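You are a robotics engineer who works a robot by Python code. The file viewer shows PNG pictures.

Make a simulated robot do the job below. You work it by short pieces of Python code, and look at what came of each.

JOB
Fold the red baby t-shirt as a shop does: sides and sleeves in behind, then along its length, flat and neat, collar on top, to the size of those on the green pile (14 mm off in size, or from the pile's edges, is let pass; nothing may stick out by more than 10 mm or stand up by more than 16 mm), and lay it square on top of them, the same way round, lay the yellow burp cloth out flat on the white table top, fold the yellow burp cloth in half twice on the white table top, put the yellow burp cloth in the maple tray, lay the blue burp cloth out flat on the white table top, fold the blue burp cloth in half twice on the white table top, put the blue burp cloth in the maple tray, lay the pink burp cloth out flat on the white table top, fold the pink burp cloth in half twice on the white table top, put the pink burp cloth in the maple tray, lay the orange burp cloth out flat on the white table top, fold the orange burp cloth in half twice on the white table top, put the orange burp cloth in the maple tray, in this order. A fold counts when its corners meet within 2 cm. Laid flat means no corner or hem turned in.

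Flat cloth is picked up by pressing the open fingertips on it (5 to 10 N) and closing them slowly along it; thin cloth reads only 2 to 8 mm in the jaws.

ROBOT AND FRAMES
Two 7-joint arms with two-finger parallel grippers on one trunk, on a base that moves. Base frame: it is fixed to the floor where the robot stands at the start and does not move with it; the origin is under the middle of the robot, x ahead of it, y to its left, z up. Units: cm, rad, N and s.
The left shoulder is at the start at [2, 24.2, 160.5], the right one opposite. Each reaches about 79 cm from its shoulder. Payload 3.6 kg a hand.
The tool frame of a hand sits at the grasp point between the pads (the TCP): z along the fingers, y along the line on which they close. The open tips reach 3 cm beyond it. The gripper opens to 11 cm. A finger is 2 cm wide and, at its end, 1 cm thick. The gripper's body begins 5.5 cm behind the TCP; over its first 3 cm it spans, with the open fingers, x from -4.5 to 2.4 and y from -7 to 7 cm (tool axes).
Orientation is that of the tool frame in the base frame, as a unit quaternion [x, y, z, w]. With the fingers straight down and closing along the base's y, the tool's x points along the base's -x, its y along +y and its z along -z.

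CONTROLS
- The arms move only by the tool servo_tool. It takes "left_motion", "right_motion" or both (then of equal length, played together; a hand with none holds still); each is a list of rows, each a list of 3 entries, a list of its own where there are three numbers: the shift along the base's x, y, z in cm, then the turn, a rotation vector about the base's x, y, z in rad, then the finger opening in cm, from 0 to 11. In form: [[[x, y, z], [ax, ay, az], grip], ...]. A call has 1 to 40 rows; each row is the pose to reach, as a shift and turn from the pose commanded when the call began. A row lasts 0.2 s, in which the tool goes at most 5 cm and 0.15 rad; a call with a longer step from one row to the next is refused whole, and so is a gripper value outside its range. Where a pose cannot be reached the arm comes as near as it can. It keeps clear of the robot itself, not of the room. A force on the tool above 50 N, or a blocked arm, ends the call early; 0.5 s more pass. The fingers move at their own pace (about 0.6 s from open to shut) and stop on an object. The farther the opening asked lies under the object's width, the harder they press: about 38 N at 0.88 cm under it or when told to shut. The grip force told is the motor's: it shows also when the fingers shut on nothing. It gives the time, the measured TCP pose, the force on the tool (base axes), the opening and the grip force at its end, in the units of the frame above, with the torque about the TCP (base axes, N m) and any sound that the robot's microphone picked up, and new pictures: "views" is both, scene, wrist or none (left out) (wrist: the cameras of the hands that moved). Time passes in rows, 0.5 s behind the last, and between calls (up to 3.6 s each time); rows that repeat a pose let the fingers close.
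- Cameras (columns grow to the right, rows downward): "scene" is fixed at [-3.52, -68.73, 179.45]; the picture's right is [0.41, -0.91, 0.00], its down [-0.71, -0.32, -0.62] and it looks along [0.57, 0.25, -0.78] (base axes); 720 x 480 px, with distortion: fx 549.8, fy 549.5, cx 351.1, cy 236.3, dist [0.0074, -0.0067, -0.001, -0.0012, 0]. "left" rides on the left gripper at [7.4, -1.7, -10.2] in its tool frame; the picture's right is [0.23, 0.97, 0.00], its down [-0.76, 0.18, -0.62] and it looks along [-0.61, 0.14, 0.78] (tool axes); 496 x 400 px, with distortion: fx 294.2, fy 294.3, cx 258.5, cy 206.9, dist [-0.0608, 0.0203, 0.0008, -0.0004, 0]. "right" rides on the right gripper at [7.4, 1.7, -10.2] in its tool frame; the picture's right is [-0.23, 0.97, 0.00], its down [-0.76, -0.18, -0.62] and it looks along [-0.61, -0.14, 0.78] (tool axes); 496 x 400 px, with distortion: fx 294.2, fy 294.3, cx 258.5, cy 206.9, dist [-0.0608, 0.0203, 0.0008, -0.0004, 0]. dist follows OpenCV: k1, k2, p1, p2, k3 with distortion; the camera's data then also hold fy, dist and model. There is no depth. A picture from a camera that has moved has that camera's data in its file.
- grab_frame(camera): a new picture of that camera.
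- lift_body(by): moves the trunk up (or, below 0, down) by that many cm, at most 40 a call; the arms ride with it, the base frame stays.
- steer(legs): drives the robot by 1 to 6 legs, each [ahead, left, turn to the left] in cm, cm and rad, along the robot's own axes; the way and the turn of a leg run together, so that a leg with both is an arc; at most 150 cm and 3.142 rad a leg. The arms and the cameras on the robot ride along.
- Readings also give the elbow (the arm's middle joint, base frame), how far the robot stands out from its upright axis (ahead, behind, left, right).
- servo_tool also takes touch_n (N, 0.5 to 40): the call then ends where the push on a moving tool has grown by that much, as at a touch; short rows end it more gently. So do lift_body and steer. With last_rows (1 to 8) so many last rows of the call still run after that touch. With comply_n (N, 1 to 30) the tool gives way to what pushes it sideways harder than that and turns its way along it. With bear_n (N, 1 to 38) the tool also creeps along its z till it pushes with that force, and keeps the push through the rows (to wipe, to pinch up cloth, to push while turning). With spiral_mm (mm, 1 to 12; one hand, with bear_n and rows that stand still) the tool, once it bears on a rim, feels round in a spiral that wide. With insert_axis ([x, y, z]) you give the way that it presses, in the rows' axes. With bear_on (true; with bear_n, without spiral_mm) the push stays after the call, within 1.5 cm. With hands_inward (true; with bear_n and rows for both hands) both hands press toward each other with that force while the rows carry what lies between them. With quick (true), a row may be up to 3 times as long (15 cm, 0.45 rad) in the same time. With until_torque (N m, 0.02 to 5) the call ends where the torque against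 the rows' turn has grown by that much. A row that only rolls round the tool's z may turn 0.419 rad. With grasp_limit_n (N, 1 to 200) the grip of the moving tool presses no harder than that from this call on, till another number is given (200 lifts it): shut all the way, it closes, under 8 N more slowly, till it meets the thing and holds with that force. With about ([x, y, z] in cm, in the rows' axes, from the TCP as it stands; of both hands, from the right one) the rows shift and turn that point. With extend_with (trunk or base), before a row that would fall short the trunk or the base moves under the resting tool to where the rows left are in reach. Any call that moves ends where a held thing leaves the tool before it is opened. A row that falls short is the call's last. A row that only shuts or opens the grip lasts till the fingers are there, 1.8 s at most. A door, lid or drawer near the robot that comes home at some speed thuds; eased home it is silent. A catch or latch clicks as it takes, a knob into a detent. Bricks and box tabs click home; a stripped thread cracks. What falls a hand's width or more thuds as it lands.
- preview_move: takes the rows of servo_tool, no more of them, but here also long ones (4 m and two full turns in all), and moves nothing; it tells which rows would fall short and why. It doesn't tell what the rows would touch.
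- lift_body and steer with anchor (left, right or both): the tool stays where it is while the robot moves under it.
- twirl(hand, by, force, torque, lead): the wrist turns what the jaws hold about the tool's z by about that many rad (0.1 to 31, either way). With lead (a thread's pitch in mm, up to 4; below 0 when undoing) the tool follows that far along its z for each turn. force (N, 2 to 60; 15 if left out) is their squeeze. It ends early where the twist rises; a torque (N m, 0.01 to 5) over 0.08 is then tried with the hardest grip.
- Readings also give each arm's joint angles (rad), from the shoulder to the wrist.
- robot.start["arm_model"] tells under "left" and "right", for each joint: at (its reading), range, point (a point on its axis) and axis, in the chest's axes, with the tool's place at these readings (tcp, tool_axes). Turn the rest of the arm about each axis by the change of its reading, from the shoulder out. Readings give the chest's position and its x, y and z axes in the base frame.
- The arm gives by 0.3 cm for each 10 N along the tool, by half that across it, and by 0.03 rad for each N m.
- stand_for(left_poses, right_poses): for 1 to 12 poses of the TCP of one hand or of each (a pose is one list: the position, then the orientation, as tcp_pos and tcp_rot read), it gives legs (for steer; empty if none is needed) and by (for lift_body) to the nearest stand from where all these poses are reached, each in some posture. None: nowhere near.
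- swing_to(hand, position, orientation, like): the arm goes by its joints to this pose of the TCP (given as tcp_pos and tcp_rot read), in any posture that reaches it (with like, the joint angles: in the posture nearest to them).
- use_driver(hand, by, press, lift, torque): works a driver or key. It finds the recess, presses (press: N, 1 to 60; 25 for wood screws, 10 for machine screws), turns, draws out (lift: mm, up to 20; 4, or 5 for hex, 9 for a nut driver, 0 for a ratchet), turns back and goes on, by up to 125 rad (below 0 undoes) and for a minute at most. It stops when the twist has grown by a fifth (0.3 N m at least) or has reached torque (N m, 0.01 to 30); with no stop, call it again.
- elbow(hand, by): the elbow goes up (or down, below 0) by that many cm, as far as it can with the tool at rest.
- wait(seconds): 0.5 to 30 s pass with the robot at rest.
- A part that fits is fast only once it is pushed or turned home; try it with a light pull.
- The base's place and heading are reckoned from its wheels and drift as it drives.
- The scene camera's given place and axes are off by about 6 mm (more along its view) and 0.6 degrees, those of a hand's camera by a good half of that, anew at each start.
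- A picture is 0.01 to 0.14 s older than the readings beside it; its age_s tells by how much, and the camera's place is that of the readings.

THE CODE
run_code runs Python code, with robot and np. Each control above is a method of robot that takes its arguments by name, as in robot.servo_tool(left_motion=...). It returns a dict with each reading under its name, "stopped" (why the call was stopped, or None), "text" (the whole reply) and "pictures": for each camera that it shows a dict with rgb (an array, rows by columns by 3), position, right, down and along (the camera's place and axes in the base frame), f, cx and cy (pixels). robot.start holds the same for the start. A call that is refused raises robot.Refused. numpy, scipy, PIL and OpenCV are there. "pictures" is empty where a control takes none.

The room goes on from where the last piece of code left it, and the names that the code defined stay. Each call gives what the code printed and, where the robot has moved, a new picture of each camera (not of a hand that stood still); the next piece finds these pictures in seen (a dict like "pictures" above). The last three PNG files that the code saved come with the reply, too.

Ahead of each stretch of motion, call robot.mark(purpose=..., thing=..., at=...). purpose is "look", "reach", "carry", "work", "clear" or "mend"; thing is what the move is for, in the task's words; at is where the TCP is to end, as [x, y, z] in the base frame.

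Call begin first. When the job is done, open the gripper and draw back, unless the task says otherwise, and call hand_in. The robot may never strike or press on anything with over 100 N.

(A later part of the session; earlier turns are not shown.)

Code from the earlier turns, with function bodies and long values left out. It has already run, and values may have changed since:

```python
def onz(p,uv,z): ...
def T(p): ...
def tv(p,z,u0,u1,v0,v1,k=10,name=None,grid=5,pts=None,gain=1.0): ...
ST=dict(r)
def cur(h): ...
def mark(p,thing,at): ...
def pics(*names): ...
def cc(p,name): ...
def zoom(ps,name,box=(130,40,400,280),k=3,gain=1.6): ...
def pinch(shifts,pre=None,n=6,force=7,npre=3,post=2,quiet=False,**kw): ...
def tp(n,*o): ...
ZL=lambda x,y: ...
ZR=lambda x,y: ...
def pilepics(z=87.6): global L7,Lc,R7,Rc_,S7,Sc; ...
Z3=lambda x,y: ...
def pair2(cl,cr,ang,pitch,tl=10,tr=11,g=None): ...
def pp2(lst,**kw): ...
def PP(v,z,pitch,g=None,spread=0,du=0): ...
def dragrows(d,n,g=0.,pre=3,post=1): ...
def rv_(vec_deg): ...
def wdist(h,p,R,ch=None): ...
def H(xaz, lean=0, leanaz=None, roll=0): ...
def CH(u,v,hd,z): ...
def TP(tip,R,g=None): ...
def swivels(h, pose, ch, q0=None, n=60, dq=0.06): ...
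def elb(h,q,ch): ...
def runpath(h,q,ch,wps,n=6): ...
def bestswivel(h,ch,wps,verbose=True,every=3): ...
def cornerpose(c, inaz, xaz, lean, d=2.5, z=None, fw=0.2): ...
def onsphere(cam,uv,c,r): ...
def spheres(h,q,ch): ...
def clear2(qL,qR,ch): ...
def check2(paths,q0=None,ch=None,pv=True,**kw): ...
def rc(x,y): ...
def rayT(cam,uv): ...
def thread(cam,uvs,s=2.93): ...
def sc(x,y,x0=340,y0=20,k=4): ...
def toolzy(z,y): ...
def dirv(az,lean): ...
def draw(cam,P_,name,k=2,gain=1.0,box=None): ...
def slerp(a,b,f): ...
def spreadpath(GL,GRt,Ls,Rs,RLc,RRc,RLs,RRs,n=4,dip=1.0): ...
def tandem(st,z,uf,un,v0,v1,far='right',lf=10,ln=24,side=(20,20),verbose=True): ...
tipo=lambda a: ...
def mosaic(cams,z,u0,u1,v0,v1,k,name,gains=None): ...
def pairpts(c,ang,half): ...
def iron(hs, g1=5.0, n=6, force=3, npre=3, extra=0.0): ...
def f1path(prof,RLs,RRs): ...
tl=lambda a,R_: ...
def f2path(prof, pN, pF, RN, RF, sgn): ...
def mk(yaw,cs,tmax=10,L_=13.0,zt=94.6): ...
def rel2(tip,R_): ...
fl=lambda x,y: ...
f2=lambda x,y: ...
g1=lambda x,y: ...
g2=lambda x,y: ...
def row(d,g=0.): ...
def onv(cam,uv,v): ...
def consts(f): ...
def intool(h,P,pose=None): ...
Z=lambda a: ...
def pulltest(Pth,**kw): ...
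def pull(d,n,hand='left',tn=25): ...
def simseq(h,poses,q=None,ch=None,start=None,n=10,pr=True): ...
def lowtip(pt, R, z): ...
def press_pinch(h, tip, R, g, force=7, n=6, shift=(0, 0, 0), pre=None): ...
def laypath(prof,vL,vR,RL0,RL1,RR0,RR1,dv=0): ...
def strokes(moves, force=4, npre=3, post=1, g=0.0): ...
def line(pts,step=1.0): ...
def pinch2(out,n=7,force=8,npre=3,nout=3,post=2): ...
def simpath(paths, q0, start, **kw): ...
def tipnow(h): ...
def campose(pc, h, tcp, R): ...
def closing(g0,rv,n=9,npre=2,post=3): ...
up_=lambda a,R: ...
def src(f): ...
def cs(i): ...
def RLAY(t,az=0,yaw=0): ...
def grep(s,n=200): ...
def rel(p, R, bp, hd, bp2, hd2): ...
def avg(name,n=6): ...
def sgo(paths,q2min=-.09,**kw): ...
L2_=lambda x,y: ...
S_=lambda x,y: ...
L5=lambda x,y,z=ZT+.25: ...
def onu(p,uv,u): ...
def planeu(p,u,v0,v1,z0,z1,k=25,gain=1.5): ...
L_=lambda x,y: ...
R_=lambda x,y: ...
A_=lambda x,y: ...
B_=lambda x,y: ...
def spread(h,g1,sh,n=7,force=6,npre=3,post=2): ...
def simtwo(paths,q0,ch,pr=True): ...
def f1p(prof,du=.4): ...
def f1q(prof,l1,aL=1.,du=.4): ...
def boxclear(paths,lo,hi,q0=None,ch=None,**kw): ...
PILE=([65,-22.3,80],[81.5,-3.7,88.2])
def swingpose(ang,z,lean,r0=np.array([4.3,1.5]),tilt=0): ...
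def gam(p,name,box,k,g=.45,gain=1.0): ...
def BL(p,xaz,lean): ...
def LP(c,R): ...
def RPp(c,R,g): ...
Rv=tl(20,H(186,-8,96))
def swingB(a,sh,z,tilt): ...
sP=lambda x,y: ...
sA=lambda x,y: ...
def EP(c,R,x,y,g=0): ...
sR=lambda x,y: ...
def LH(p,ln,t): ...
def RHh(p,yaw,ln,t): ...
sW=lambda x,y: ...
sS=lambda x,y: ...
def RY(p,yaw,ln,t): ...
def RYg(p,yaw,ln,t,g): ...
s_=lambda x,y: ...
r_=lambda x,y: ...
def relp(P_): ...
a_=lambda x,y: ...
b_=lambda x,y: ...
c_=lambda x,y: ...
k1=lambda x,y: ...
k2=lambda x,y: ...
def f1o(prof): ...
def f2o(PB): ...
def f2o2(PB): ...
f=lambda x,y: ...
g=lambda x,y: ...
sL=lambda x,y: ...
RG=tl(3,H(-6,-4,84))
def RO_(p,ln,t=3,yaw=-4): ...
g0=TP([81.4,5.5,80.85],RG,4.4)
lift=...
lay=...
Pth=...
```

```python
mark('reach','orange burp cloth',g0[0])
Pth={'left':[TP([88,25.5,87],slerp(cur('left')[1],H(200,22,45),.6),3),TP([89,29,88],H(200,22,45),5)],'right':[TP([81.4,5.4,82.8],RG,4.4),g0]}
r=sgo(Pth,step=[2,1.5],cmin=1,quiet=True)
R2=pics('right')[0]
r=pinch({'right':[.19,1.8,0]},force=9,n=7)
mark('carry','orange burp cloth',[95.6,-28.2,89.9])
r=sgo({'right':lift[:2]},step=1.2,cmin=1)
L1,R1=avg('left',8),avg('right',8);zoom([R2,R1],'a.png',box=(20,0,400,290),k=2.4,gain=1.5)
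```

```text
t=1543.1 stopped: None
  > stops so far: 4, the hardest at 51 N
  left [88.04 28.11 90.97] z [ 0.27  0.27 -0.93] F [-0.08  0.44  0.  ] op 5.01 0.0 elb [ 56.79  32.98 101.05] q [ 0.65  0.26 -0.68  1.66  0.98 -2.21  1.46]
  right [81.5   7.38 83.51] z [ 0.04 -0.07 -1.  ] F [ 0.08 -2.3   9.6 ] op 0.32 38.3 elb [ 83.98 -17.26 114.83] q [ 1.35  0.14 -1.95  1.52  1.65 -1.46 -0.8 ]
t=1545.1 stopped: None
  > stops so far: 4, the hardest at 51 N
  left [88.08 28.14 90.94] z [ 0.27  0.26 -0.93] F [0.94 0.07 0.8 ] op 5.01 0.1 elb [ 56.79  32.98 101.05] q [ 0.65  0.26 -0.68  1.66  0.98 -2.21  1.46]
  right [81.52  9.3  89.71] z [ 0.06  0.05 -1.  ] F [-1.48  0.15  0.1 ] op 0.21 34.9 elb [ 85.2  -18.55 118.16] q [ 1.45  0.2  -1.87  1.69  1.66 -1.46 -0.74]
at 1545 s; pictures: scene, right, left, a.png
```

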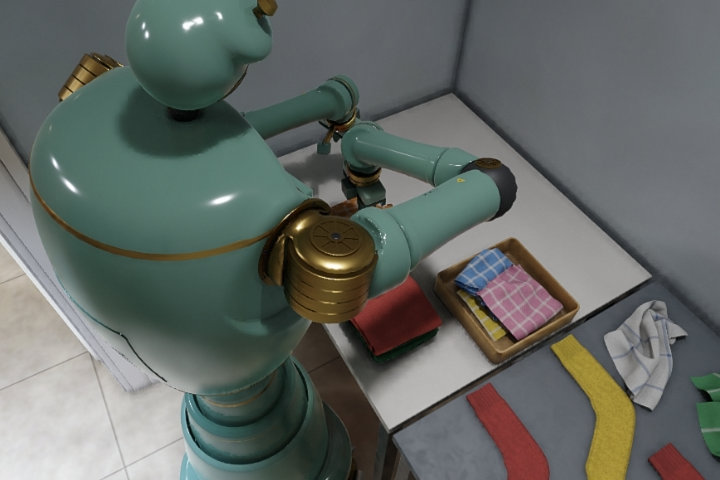

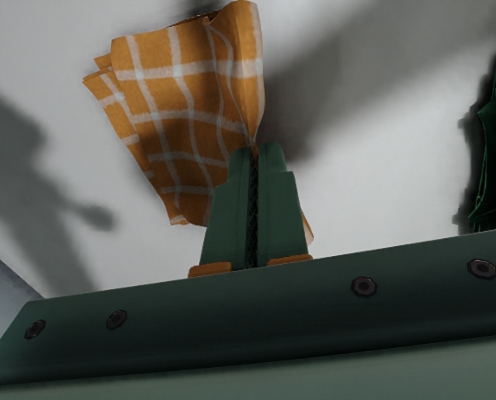

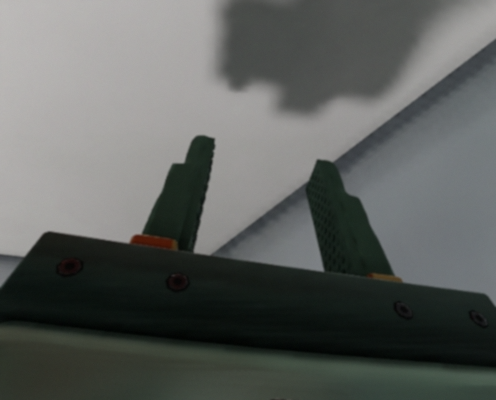

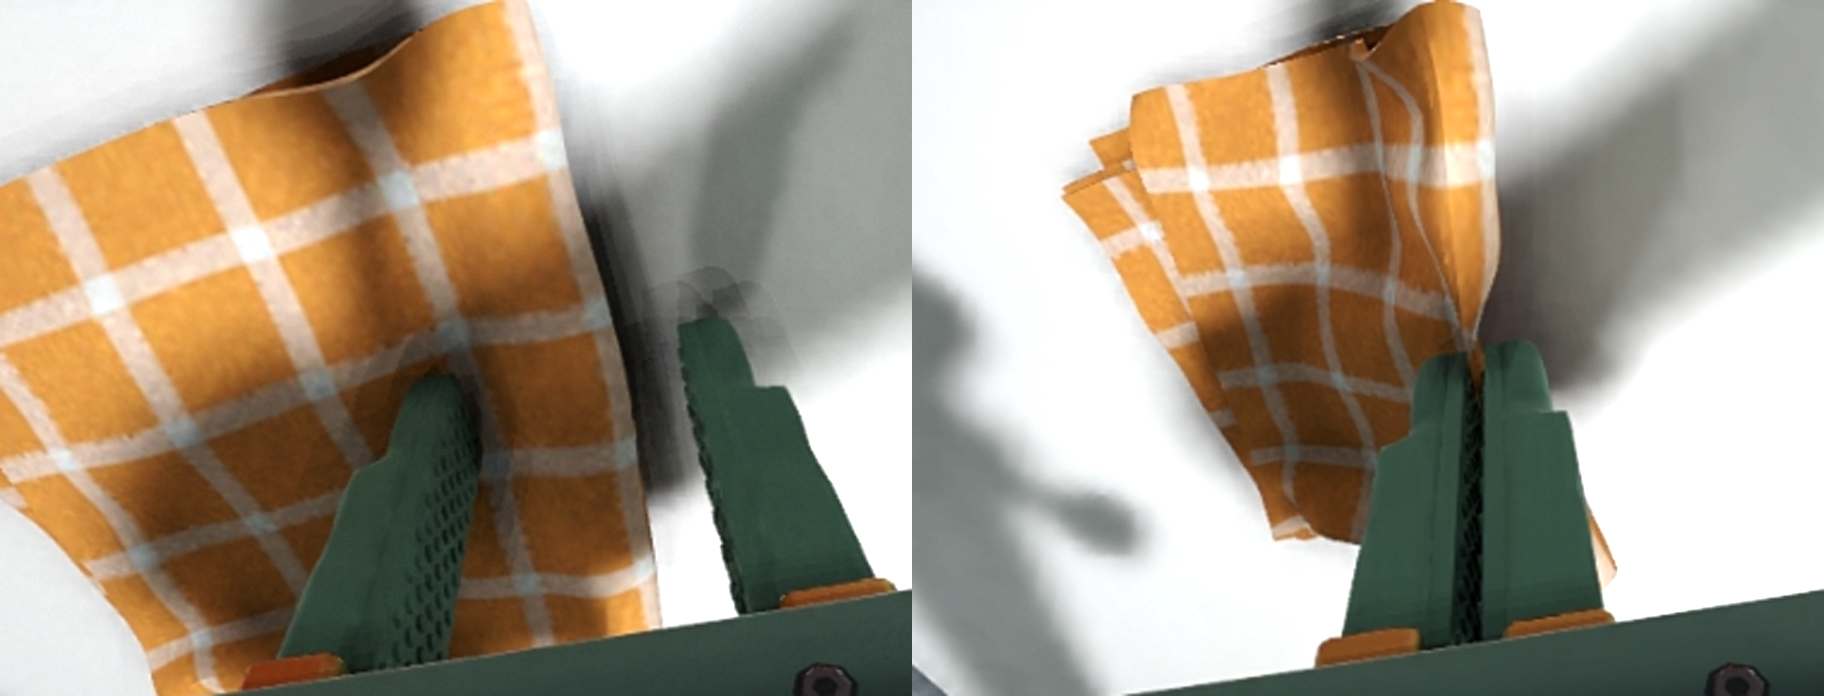

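```python
R1=avg('right',20);pr=cc(R1,'right')
gam(R1,'a.png',(60,0,290,170),6,g=.55)
s=lambda x,y:(20+(x-912)/2.4,y/2.4)
for n_,uv,z in[('inner',s(1063,190),80.5),('bottom',s(1090,142),80.15),('top',s(1133,95),80.9),('top',s(1133,95),81.5),('near tube end',s(1272,538),80.8)]: print(n_,T(onz(pr,uv,z)).round(2))
tv(pr,80.6,70,94,0,24,36,'b.png',grid=2,gain=1.6);print(ST['right_opening'],T(pr['position']))
S1=avg('scene',10);zoom([S1],'c.png',box=(310,160,420,240),k=10,gain=1.8)
```

```text
inner [87.87 19.69 80.5 ]
bottom [88.62 18.42 80.15]
top [89.11 16.24 80.9 ]
top [89.07 15.92 81.5 ]
near tube end [75.51 19.9  80.8 ]
0.21 [87.84  6.33 99.59]
at 1545 s; pictures: a.png, b.png, c.png
```

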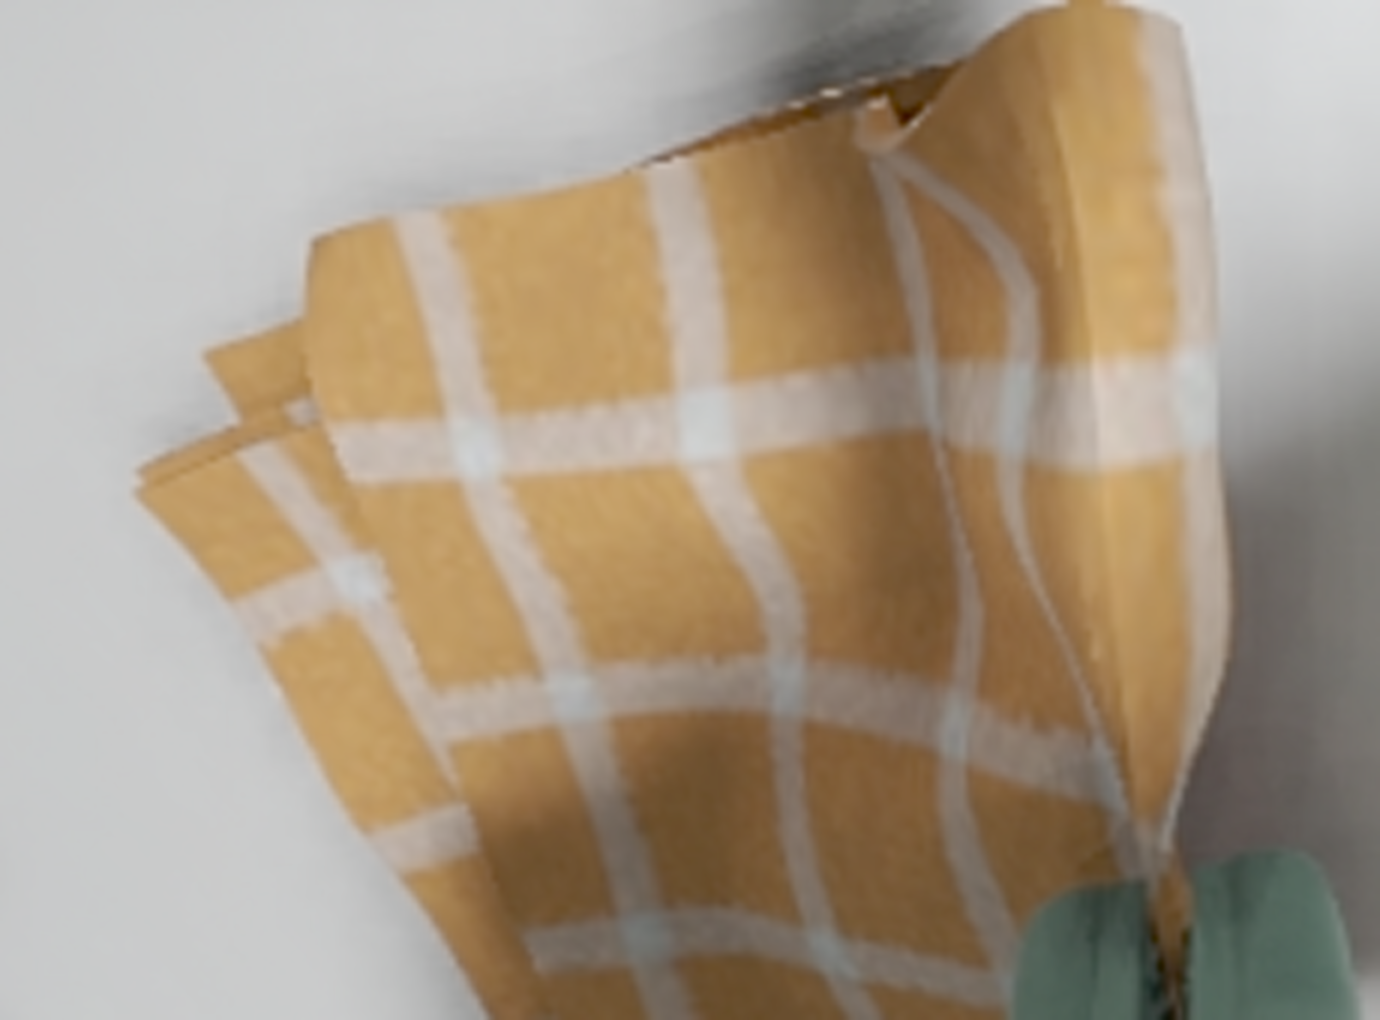

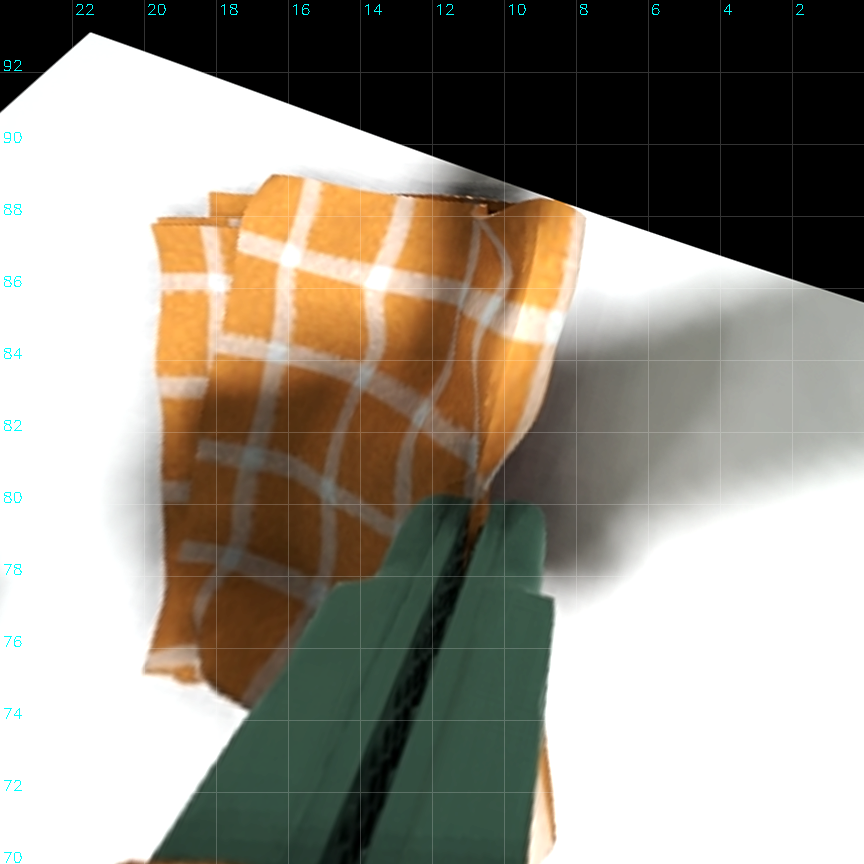

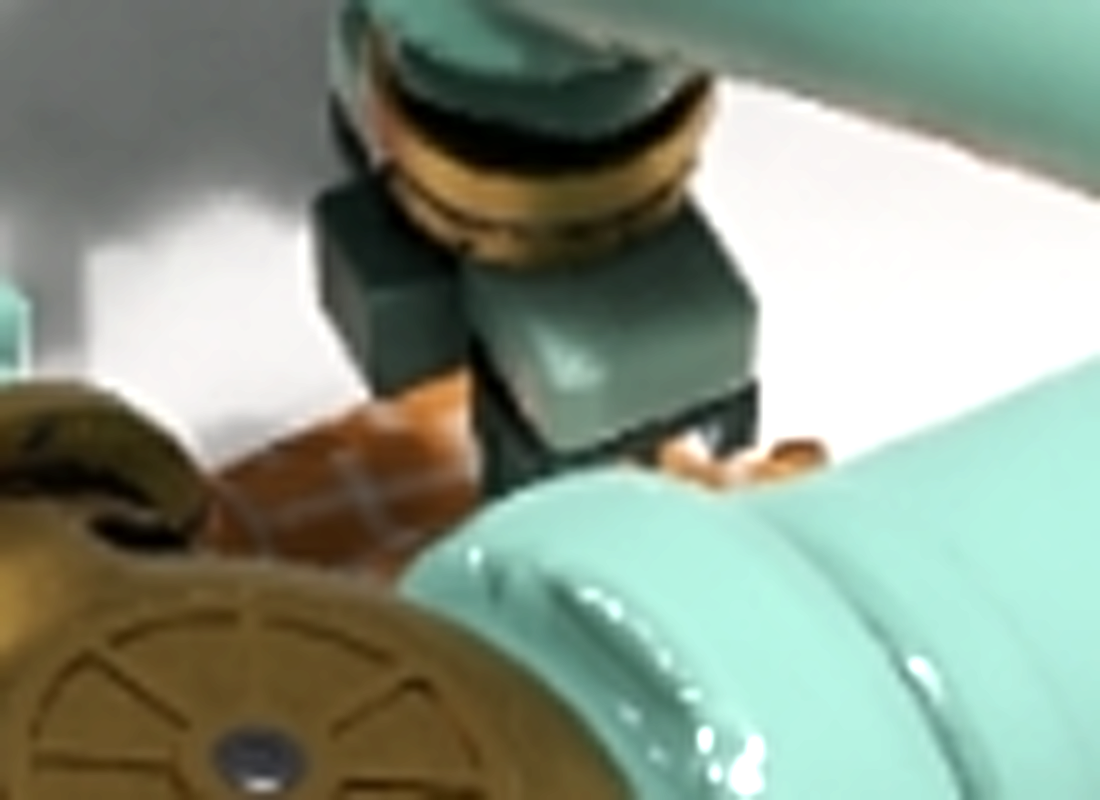

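```python
r=sgo({'right':[RO_([81.8,11.3,91.5],6,4,-6),RO_([83.5,10.5,96.5],8,5,-5)]},step=1.3,cmin=1)
R1,S1=avg('right',12),avg('scene',10);gam(R1,'a.png',(120,0,350,200),5.5,g=.55);zoom([S1],'c.png',box=(310,150,430,240),k=9,gain=1.8)
```

```text
t=1547.6 stopped: None
  > stops so far: 4, the hardest at 51 N
  left [88.09 28.13 90.94] z [ 0.27  0.26 -0.93] F [ 0.56  0.42 -0.5 ] op 5.01 0.0 elb [ 56.79  32.98 101.05] q [ 0.65  0.26 -0.68  1.66  0.98 -2.21  1.46]
  right [83.12 10.13 99.39] z [ 0.1   0.14 -0.99] F [ 0.88  0.15 -0.1 ] op 0.21 35.4 elb [ 86.75 -20.43 123.77] q [ 1.63  0.27 -1.77  1.82  1.79 -1.52 -0.73]
at 1548 s; pictures: scene, right, a.png, c.png
```

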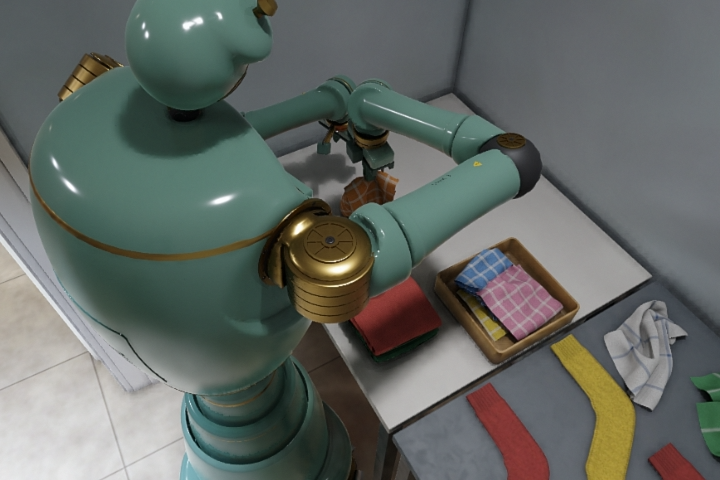

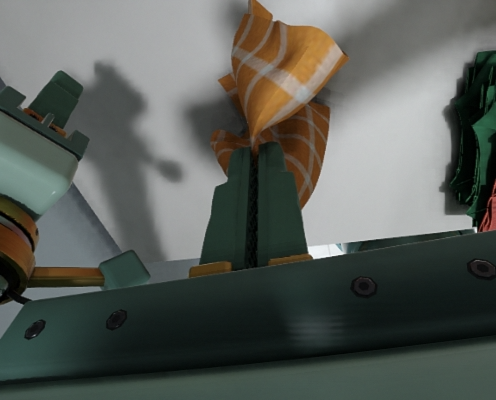

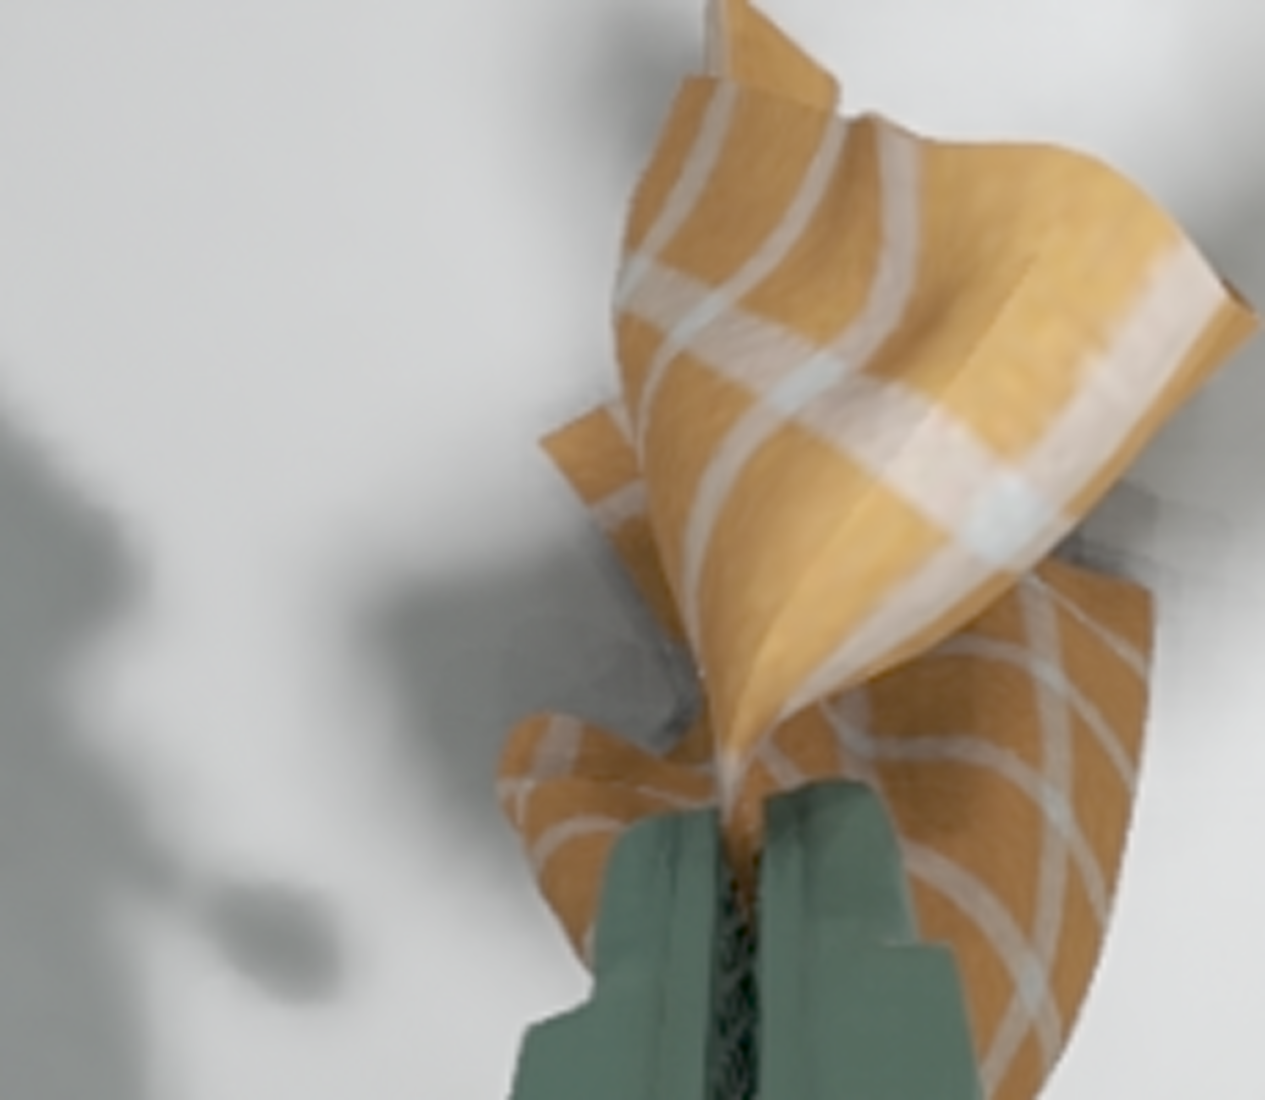

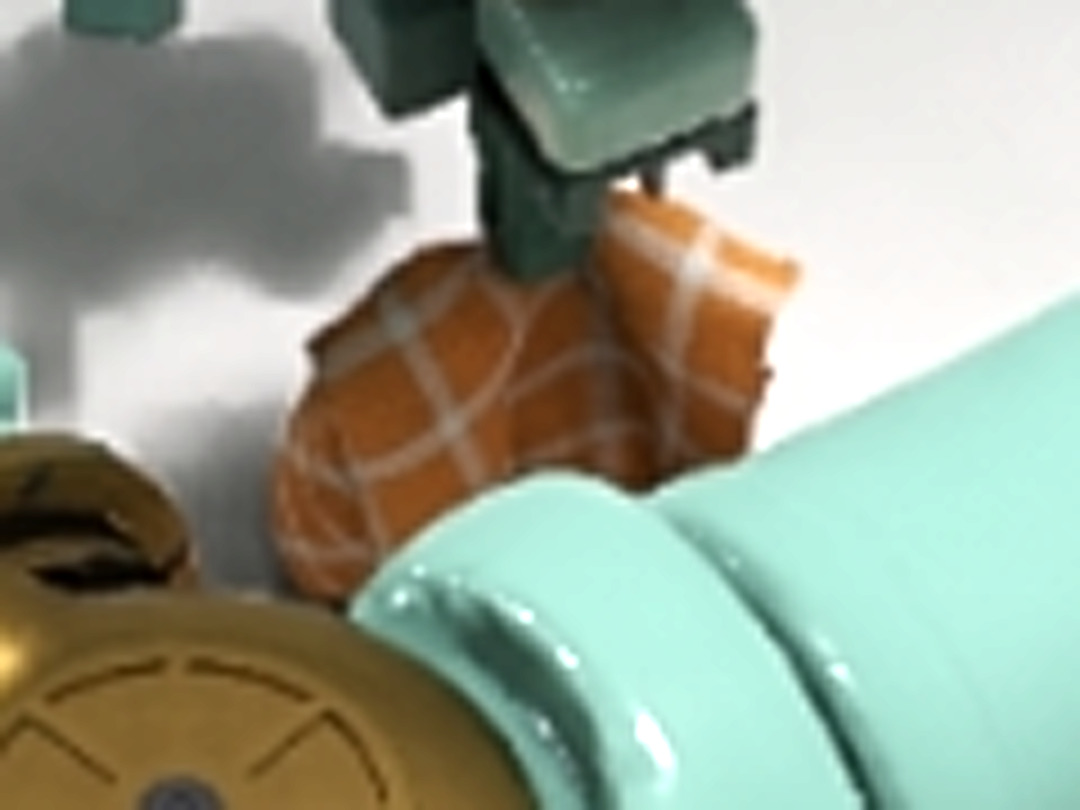

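```python
pr,ps=cc(R1,'right'),cc(S1,'scene')
sR=lambda x,y:(120+x/5.5,y/5.5);sS=lambda x,y:(310+x/9,150+y/9)
for n_,uv in[('c left',sR(540,440)),('c right',sR(1152,592)),('bulge left',sR(505,740)),('A top',sR(690,78)),('A bot',sR(720,0))]:
    print(n_,[T(onz(pr,uv,z)).round(1) for z in(80.2,83,86,89)])
tp('nose far',(pr,sR(1255,315)),(ps,sS(797,268)))
print(T(pr['position']))
gam(R1,'a.png',(190,0,370,230),5,g=.6)
tv(pr,80.3,64,96,-4,24,32,'b.png',grid=2,gain=1.8);
idx=[i for i in range(690,742)]
import re
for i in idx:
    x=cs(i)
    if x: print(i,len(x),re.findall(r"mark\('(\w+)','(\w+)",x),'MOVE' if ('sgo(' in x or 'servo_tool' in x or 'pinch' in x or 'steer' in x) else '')
```

```text
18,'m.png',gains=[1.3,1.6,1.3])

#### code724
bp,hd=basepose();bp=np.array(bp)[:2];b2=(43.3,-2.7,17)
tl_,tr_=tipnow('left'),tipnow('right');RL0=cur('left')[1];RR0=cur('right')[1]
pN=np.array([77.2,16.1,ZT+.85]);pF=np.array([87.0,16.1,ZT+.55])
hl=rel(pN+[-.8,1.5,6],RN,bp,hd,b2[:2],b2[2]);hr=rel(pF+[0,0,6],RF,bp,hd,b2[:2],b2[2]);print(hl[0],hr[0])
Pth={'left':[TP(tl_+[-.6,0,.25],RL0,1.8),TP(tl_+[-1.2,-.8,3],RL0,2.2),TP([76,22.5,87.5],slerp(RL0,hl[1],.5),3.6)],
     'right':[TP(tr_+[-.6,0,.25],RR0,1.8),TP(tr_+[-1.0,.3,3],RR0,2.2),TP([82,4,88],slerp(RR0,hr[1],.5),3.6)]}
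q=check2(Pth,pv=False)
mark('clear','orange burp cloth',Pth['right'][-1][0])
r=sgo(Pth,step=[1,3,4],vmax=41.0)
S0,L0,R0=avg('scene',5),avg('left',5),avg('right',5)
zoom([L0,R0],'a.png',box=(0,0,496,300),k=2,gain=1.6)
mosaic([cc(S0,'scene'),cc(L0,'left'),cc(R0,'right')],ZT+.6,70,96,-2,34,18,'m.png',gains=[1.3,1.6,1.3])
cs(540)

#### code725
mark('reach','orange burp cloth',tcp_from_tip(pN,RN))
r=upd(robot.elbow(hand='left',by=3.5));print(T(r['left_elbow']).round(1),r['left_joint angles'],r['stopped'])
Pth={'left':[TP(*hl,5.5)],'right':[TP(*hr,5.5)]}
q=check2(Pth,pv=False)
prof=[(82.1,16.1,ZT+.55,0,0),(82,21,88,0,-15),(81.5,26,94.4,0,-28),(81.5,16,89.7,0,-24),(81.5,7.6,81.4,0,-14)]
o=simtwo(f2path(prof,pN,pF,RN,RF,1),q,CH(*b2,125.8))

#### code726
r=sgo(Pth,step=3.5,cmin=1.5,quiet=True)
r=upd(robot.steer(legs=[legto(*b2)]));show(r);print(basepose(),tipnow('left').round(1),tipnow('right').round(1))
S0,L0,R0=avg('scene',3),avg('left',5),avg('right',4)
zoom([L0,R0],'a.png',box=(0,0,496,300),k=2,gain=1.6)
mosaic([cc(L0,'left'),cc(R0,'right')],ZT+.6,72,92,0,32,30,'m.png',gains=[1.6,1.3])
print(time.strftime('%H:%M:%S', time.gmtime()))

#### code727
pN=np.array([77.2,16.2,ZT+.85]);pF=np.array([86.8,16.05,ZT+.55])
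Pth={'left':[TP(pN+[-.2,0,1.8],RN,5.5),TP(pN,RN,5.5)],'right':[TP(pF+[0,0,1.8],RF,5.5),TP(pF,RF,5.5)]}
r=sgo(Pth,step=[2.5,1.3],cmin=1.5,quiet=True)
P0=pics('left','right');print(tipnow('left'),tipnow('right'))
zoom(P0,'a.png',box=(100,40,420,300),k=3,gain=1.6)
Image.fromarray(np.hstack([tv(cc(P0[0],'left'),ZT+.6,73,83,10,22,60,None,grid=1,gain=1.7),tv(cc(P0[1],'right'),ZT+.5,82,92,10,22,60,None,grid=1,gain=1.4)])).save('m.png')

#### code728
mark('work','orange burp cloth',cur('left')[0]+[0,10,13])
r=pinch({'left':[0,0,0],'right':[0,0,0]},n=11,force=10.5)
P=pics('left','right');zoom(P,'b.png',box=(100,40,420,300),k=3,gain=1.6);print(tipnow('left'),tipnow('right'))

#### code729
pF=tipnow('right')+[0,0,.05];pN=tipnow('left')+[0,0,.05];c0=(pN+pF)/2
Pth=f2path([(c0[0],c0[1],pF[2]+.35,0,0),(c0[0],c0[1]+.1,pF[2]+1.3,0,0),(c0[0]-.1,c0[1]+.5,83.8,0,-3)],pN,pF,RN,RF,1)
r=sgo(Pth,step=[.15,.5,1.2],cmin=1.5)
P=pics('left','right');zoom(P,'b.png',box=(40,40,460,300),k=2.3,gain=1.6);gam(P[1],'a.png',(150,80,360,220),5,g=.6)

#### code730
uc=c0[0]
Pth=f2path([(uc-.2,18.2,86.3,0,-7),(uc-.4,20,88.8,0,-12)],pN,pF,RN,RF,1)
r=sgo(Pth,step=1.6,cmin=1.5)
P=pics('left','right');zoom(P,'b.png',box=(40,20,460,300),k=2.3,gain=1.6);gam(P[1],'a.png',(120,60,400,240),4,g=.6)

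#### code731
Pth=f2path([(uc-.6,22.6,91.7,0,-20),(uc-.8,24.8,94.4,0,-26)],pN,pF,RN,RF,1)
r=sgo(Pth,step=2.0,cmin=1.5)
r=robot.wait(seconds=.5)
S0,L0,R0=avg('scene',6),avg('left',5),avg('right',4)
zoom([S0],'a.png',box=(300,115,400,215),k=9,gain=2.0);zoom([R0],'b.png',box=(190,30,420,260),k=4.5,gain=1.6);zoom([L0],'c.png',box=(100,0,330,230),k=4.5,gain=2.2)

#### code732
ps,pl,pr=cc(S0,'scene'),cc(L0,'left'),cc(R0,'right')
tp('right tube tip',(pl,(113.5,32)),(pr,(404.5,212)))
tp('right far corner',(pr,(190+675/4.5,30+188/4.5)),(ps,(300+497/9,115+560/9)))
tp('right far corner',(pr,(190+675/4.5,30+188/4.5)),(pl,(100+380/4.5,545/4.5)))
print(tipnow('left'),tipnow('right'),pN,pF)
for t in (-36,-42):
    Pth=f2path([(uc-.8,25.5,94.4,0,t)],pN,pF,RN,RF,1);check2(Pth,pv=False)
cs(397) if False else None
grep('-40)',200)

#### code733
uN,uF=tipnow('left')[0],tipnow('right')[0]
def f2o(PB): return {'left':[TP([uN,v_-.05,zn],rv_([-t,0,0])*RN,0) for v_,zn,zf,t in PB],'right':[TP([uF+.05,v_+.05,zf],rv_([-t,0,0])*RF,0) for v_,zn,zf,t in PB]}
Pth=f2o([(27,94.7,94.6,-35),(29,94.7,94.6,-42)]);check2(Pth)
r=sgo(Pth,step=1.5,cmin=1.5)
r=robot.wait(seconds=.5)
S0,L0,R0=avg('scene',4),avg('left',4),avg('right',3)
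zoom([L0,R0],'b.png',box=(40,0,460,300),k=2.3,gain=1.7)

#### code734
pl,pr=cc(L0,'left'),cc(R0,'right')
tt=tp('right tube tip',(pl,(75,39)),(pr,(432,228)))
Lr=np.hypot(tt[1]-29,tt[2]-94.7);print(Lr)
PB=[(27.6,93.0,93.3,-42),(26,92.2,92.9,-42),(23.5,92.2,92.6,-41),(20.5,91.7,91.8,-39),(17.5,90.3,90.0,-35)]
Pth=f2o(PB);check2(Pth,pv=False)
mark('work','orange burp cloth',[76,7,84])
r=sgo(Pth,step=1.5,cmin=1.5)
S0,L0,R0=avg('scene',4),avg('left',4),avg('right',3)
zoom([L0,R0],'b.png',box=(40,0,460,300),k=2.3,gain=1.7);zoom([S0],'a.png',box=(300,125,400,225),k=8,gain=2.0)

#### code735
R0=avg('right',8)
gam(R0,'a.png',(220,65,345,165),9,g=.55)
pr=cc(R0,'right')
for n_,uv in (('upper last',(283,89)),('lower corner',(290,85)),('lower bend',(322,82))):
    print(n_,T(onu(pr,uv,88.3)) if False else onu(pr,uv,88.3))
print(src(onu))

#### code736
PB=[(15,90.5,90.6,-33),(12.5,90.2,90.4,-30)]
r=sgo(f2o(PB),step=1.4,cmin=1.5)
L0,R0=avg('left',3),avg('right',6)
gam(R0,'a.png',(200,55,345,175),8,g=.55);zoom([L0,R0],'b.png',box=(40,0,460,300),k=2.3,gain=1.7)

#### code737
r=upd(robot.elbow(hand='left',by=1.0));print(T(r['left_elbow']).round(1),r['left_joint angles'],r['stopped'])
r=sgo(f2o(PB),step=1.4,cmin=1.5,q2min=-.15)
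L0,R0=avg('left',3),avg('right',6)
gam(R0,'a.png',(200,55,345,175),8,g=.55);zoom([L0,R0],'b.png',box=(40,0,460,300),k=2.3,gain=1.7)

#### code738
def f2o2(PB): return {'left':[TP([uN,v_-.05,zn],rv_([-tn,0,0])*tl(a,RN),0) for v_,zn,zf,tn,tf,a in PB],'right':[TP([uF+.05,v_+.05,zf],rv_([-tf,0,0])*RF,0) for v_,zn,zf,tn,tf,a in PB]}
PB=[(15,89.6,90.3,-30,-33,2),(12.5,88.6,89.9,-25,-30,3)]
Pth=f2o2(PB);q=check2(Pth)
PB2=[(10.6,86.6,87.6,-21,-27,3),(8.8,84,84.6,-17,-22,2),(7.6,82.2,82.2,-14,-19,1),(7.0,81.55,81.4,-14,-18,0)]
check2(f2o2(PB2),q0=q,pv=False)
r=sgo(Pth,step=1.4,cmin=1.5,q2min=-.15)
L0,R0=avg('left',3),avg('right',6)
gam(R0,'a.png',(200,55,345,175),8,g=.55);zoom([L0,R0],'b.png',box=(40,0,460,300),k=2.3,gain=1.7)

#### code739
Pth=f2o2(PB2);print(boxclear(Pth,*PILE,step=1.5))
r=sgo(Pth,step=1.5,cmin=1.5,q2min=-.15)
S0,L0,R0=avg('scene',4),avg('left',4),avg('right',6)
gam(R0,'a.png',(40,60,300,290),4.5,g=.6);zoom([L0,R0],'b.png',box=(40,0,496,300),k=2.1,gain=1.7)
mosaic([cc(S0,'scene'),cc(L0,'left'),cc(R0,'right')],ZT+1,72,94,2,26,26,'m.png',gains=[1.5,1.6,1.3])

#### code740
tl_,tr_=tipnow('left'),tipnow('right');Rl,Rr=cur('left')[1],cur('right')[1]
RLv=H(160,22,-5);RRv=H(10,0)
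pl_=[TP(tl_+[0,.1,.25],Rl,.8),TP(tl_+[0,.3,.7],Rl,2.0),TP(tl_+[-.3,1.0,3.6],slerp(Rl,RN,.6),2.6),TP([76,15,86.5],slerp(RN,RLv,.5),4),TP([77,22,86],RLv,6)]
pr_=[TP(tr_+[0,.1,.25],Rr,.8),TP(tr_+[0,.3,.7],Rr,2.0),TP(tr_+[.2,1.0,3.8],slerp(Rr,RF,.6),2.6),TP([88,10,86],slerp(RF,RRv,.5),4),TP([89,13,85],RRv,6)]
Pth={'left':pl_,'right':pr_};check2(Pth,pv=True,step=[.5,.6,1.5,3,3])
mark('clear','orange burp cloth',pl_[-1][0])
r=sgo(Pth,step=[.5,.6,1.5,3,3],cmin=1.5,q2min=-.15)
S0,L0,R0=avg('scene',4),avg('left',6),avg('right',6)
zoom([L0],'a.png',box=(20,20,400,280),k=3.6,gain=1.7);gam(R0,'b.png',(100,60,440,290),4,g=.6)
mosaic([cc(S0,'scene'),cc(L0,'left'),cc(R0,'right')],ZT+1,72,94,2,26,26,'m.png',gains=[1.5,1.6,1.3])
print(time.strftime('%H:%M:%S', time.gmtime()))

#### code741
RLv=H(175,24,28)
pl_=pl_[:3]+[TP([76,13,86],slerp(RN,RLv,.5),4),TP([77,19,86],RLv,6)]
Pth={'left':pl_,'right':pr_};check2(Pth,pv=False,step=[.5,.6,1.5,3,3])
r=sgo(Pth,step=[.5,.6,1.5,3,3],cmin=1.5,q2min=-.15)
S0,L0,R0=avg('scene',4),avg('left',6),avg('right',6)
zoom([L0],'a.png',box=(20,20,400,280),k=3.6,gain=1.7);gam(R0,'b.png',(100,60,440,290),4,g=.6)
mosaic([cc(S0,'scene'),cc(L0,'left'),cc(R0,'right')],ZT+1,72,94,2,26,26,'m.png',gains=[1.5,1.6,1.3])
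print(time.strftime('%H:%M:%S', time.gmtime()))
at 1548 s; pictures: a.png, b.png
```

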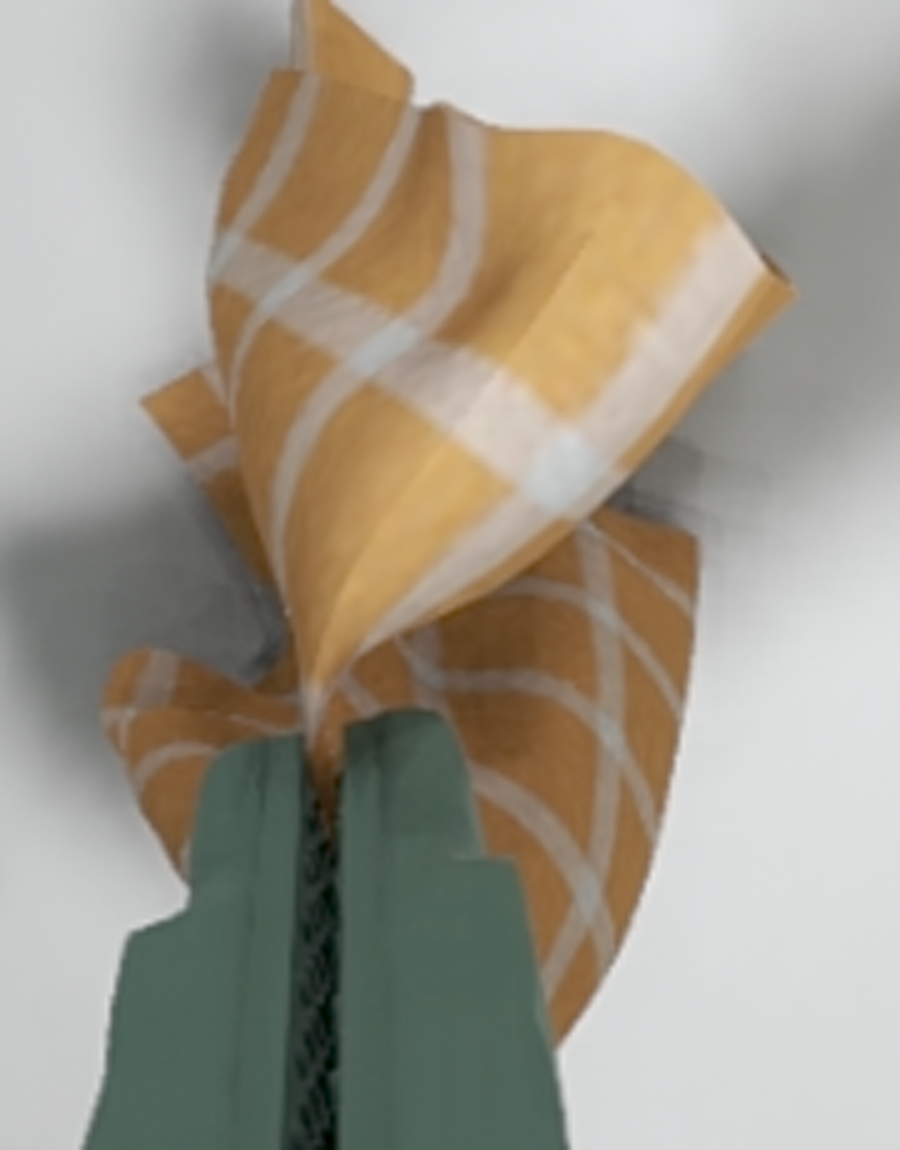

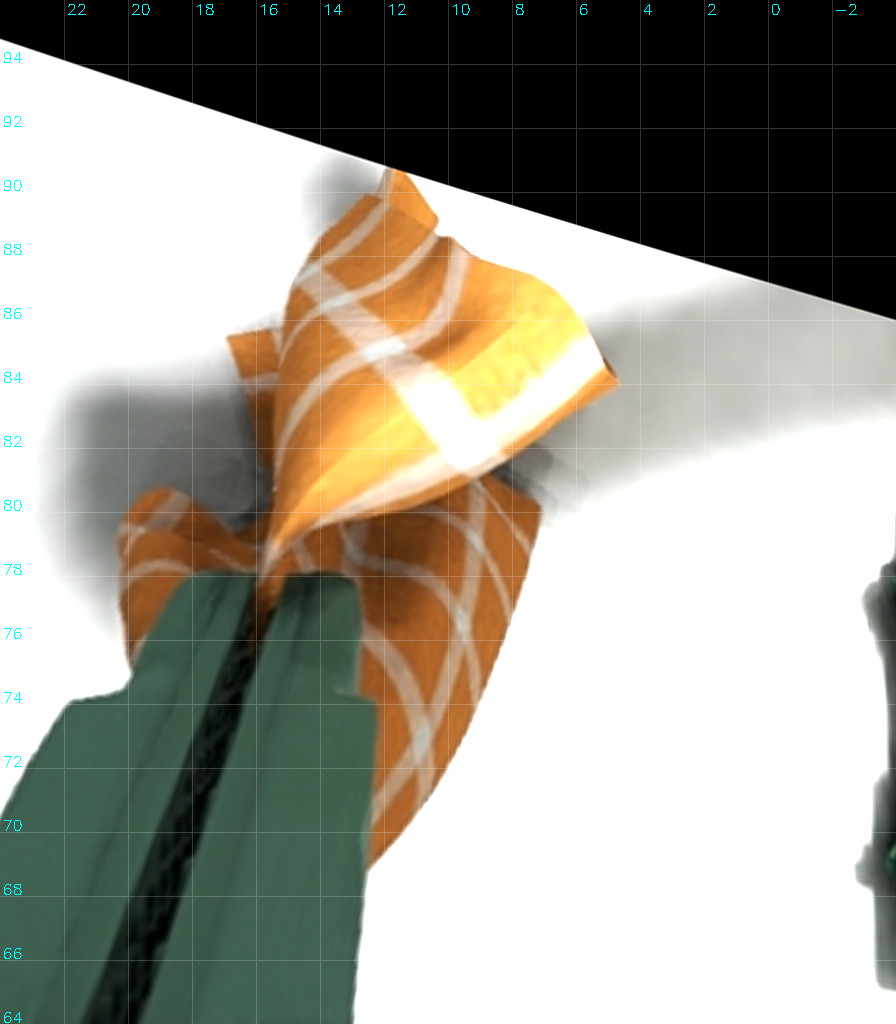

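```python
import io,contextlib
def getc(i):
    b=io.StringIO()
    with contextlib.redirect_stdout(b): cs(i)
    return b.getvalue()
for i in range(680,724):
    x=getc(i)
    if x.strip(): print(i,len(x),re.findall(r"mark\('(\w+)','(\w+)",x),'MOVE' if ('sgo(' in x or 'servo_tool' in x or 'pinch' in x or 'steer' in x) else '')
```

```text
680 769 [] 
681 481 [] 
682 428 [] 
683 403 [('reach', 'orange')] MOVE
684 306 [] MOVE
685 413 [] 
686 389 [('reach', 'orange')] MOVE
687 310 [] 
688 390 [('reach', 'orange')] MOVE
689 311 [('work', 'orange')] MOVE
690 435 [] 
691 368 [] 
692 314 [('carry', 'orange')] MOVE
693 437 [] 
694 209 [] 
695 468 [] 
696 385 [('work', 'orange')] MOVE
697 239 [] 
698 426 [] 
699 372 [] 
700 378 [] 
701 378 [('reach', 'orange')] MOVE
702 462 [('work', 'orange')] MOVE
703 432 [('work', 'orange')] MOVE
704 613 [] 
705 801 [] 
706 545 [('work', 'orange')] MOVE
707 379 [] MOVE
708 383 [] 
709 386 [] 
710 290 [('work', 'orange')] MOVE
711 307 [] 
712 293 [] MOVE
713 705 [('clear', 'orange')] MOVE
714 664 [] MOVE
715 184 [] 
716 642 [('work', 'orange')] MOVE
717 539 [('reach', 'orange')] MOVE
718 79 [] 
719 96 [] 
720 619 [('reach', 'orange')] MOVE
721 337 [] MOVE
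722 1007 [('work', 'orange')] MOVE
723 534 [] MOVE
at 1548 s; pictures: none, as the robot has not moved
```

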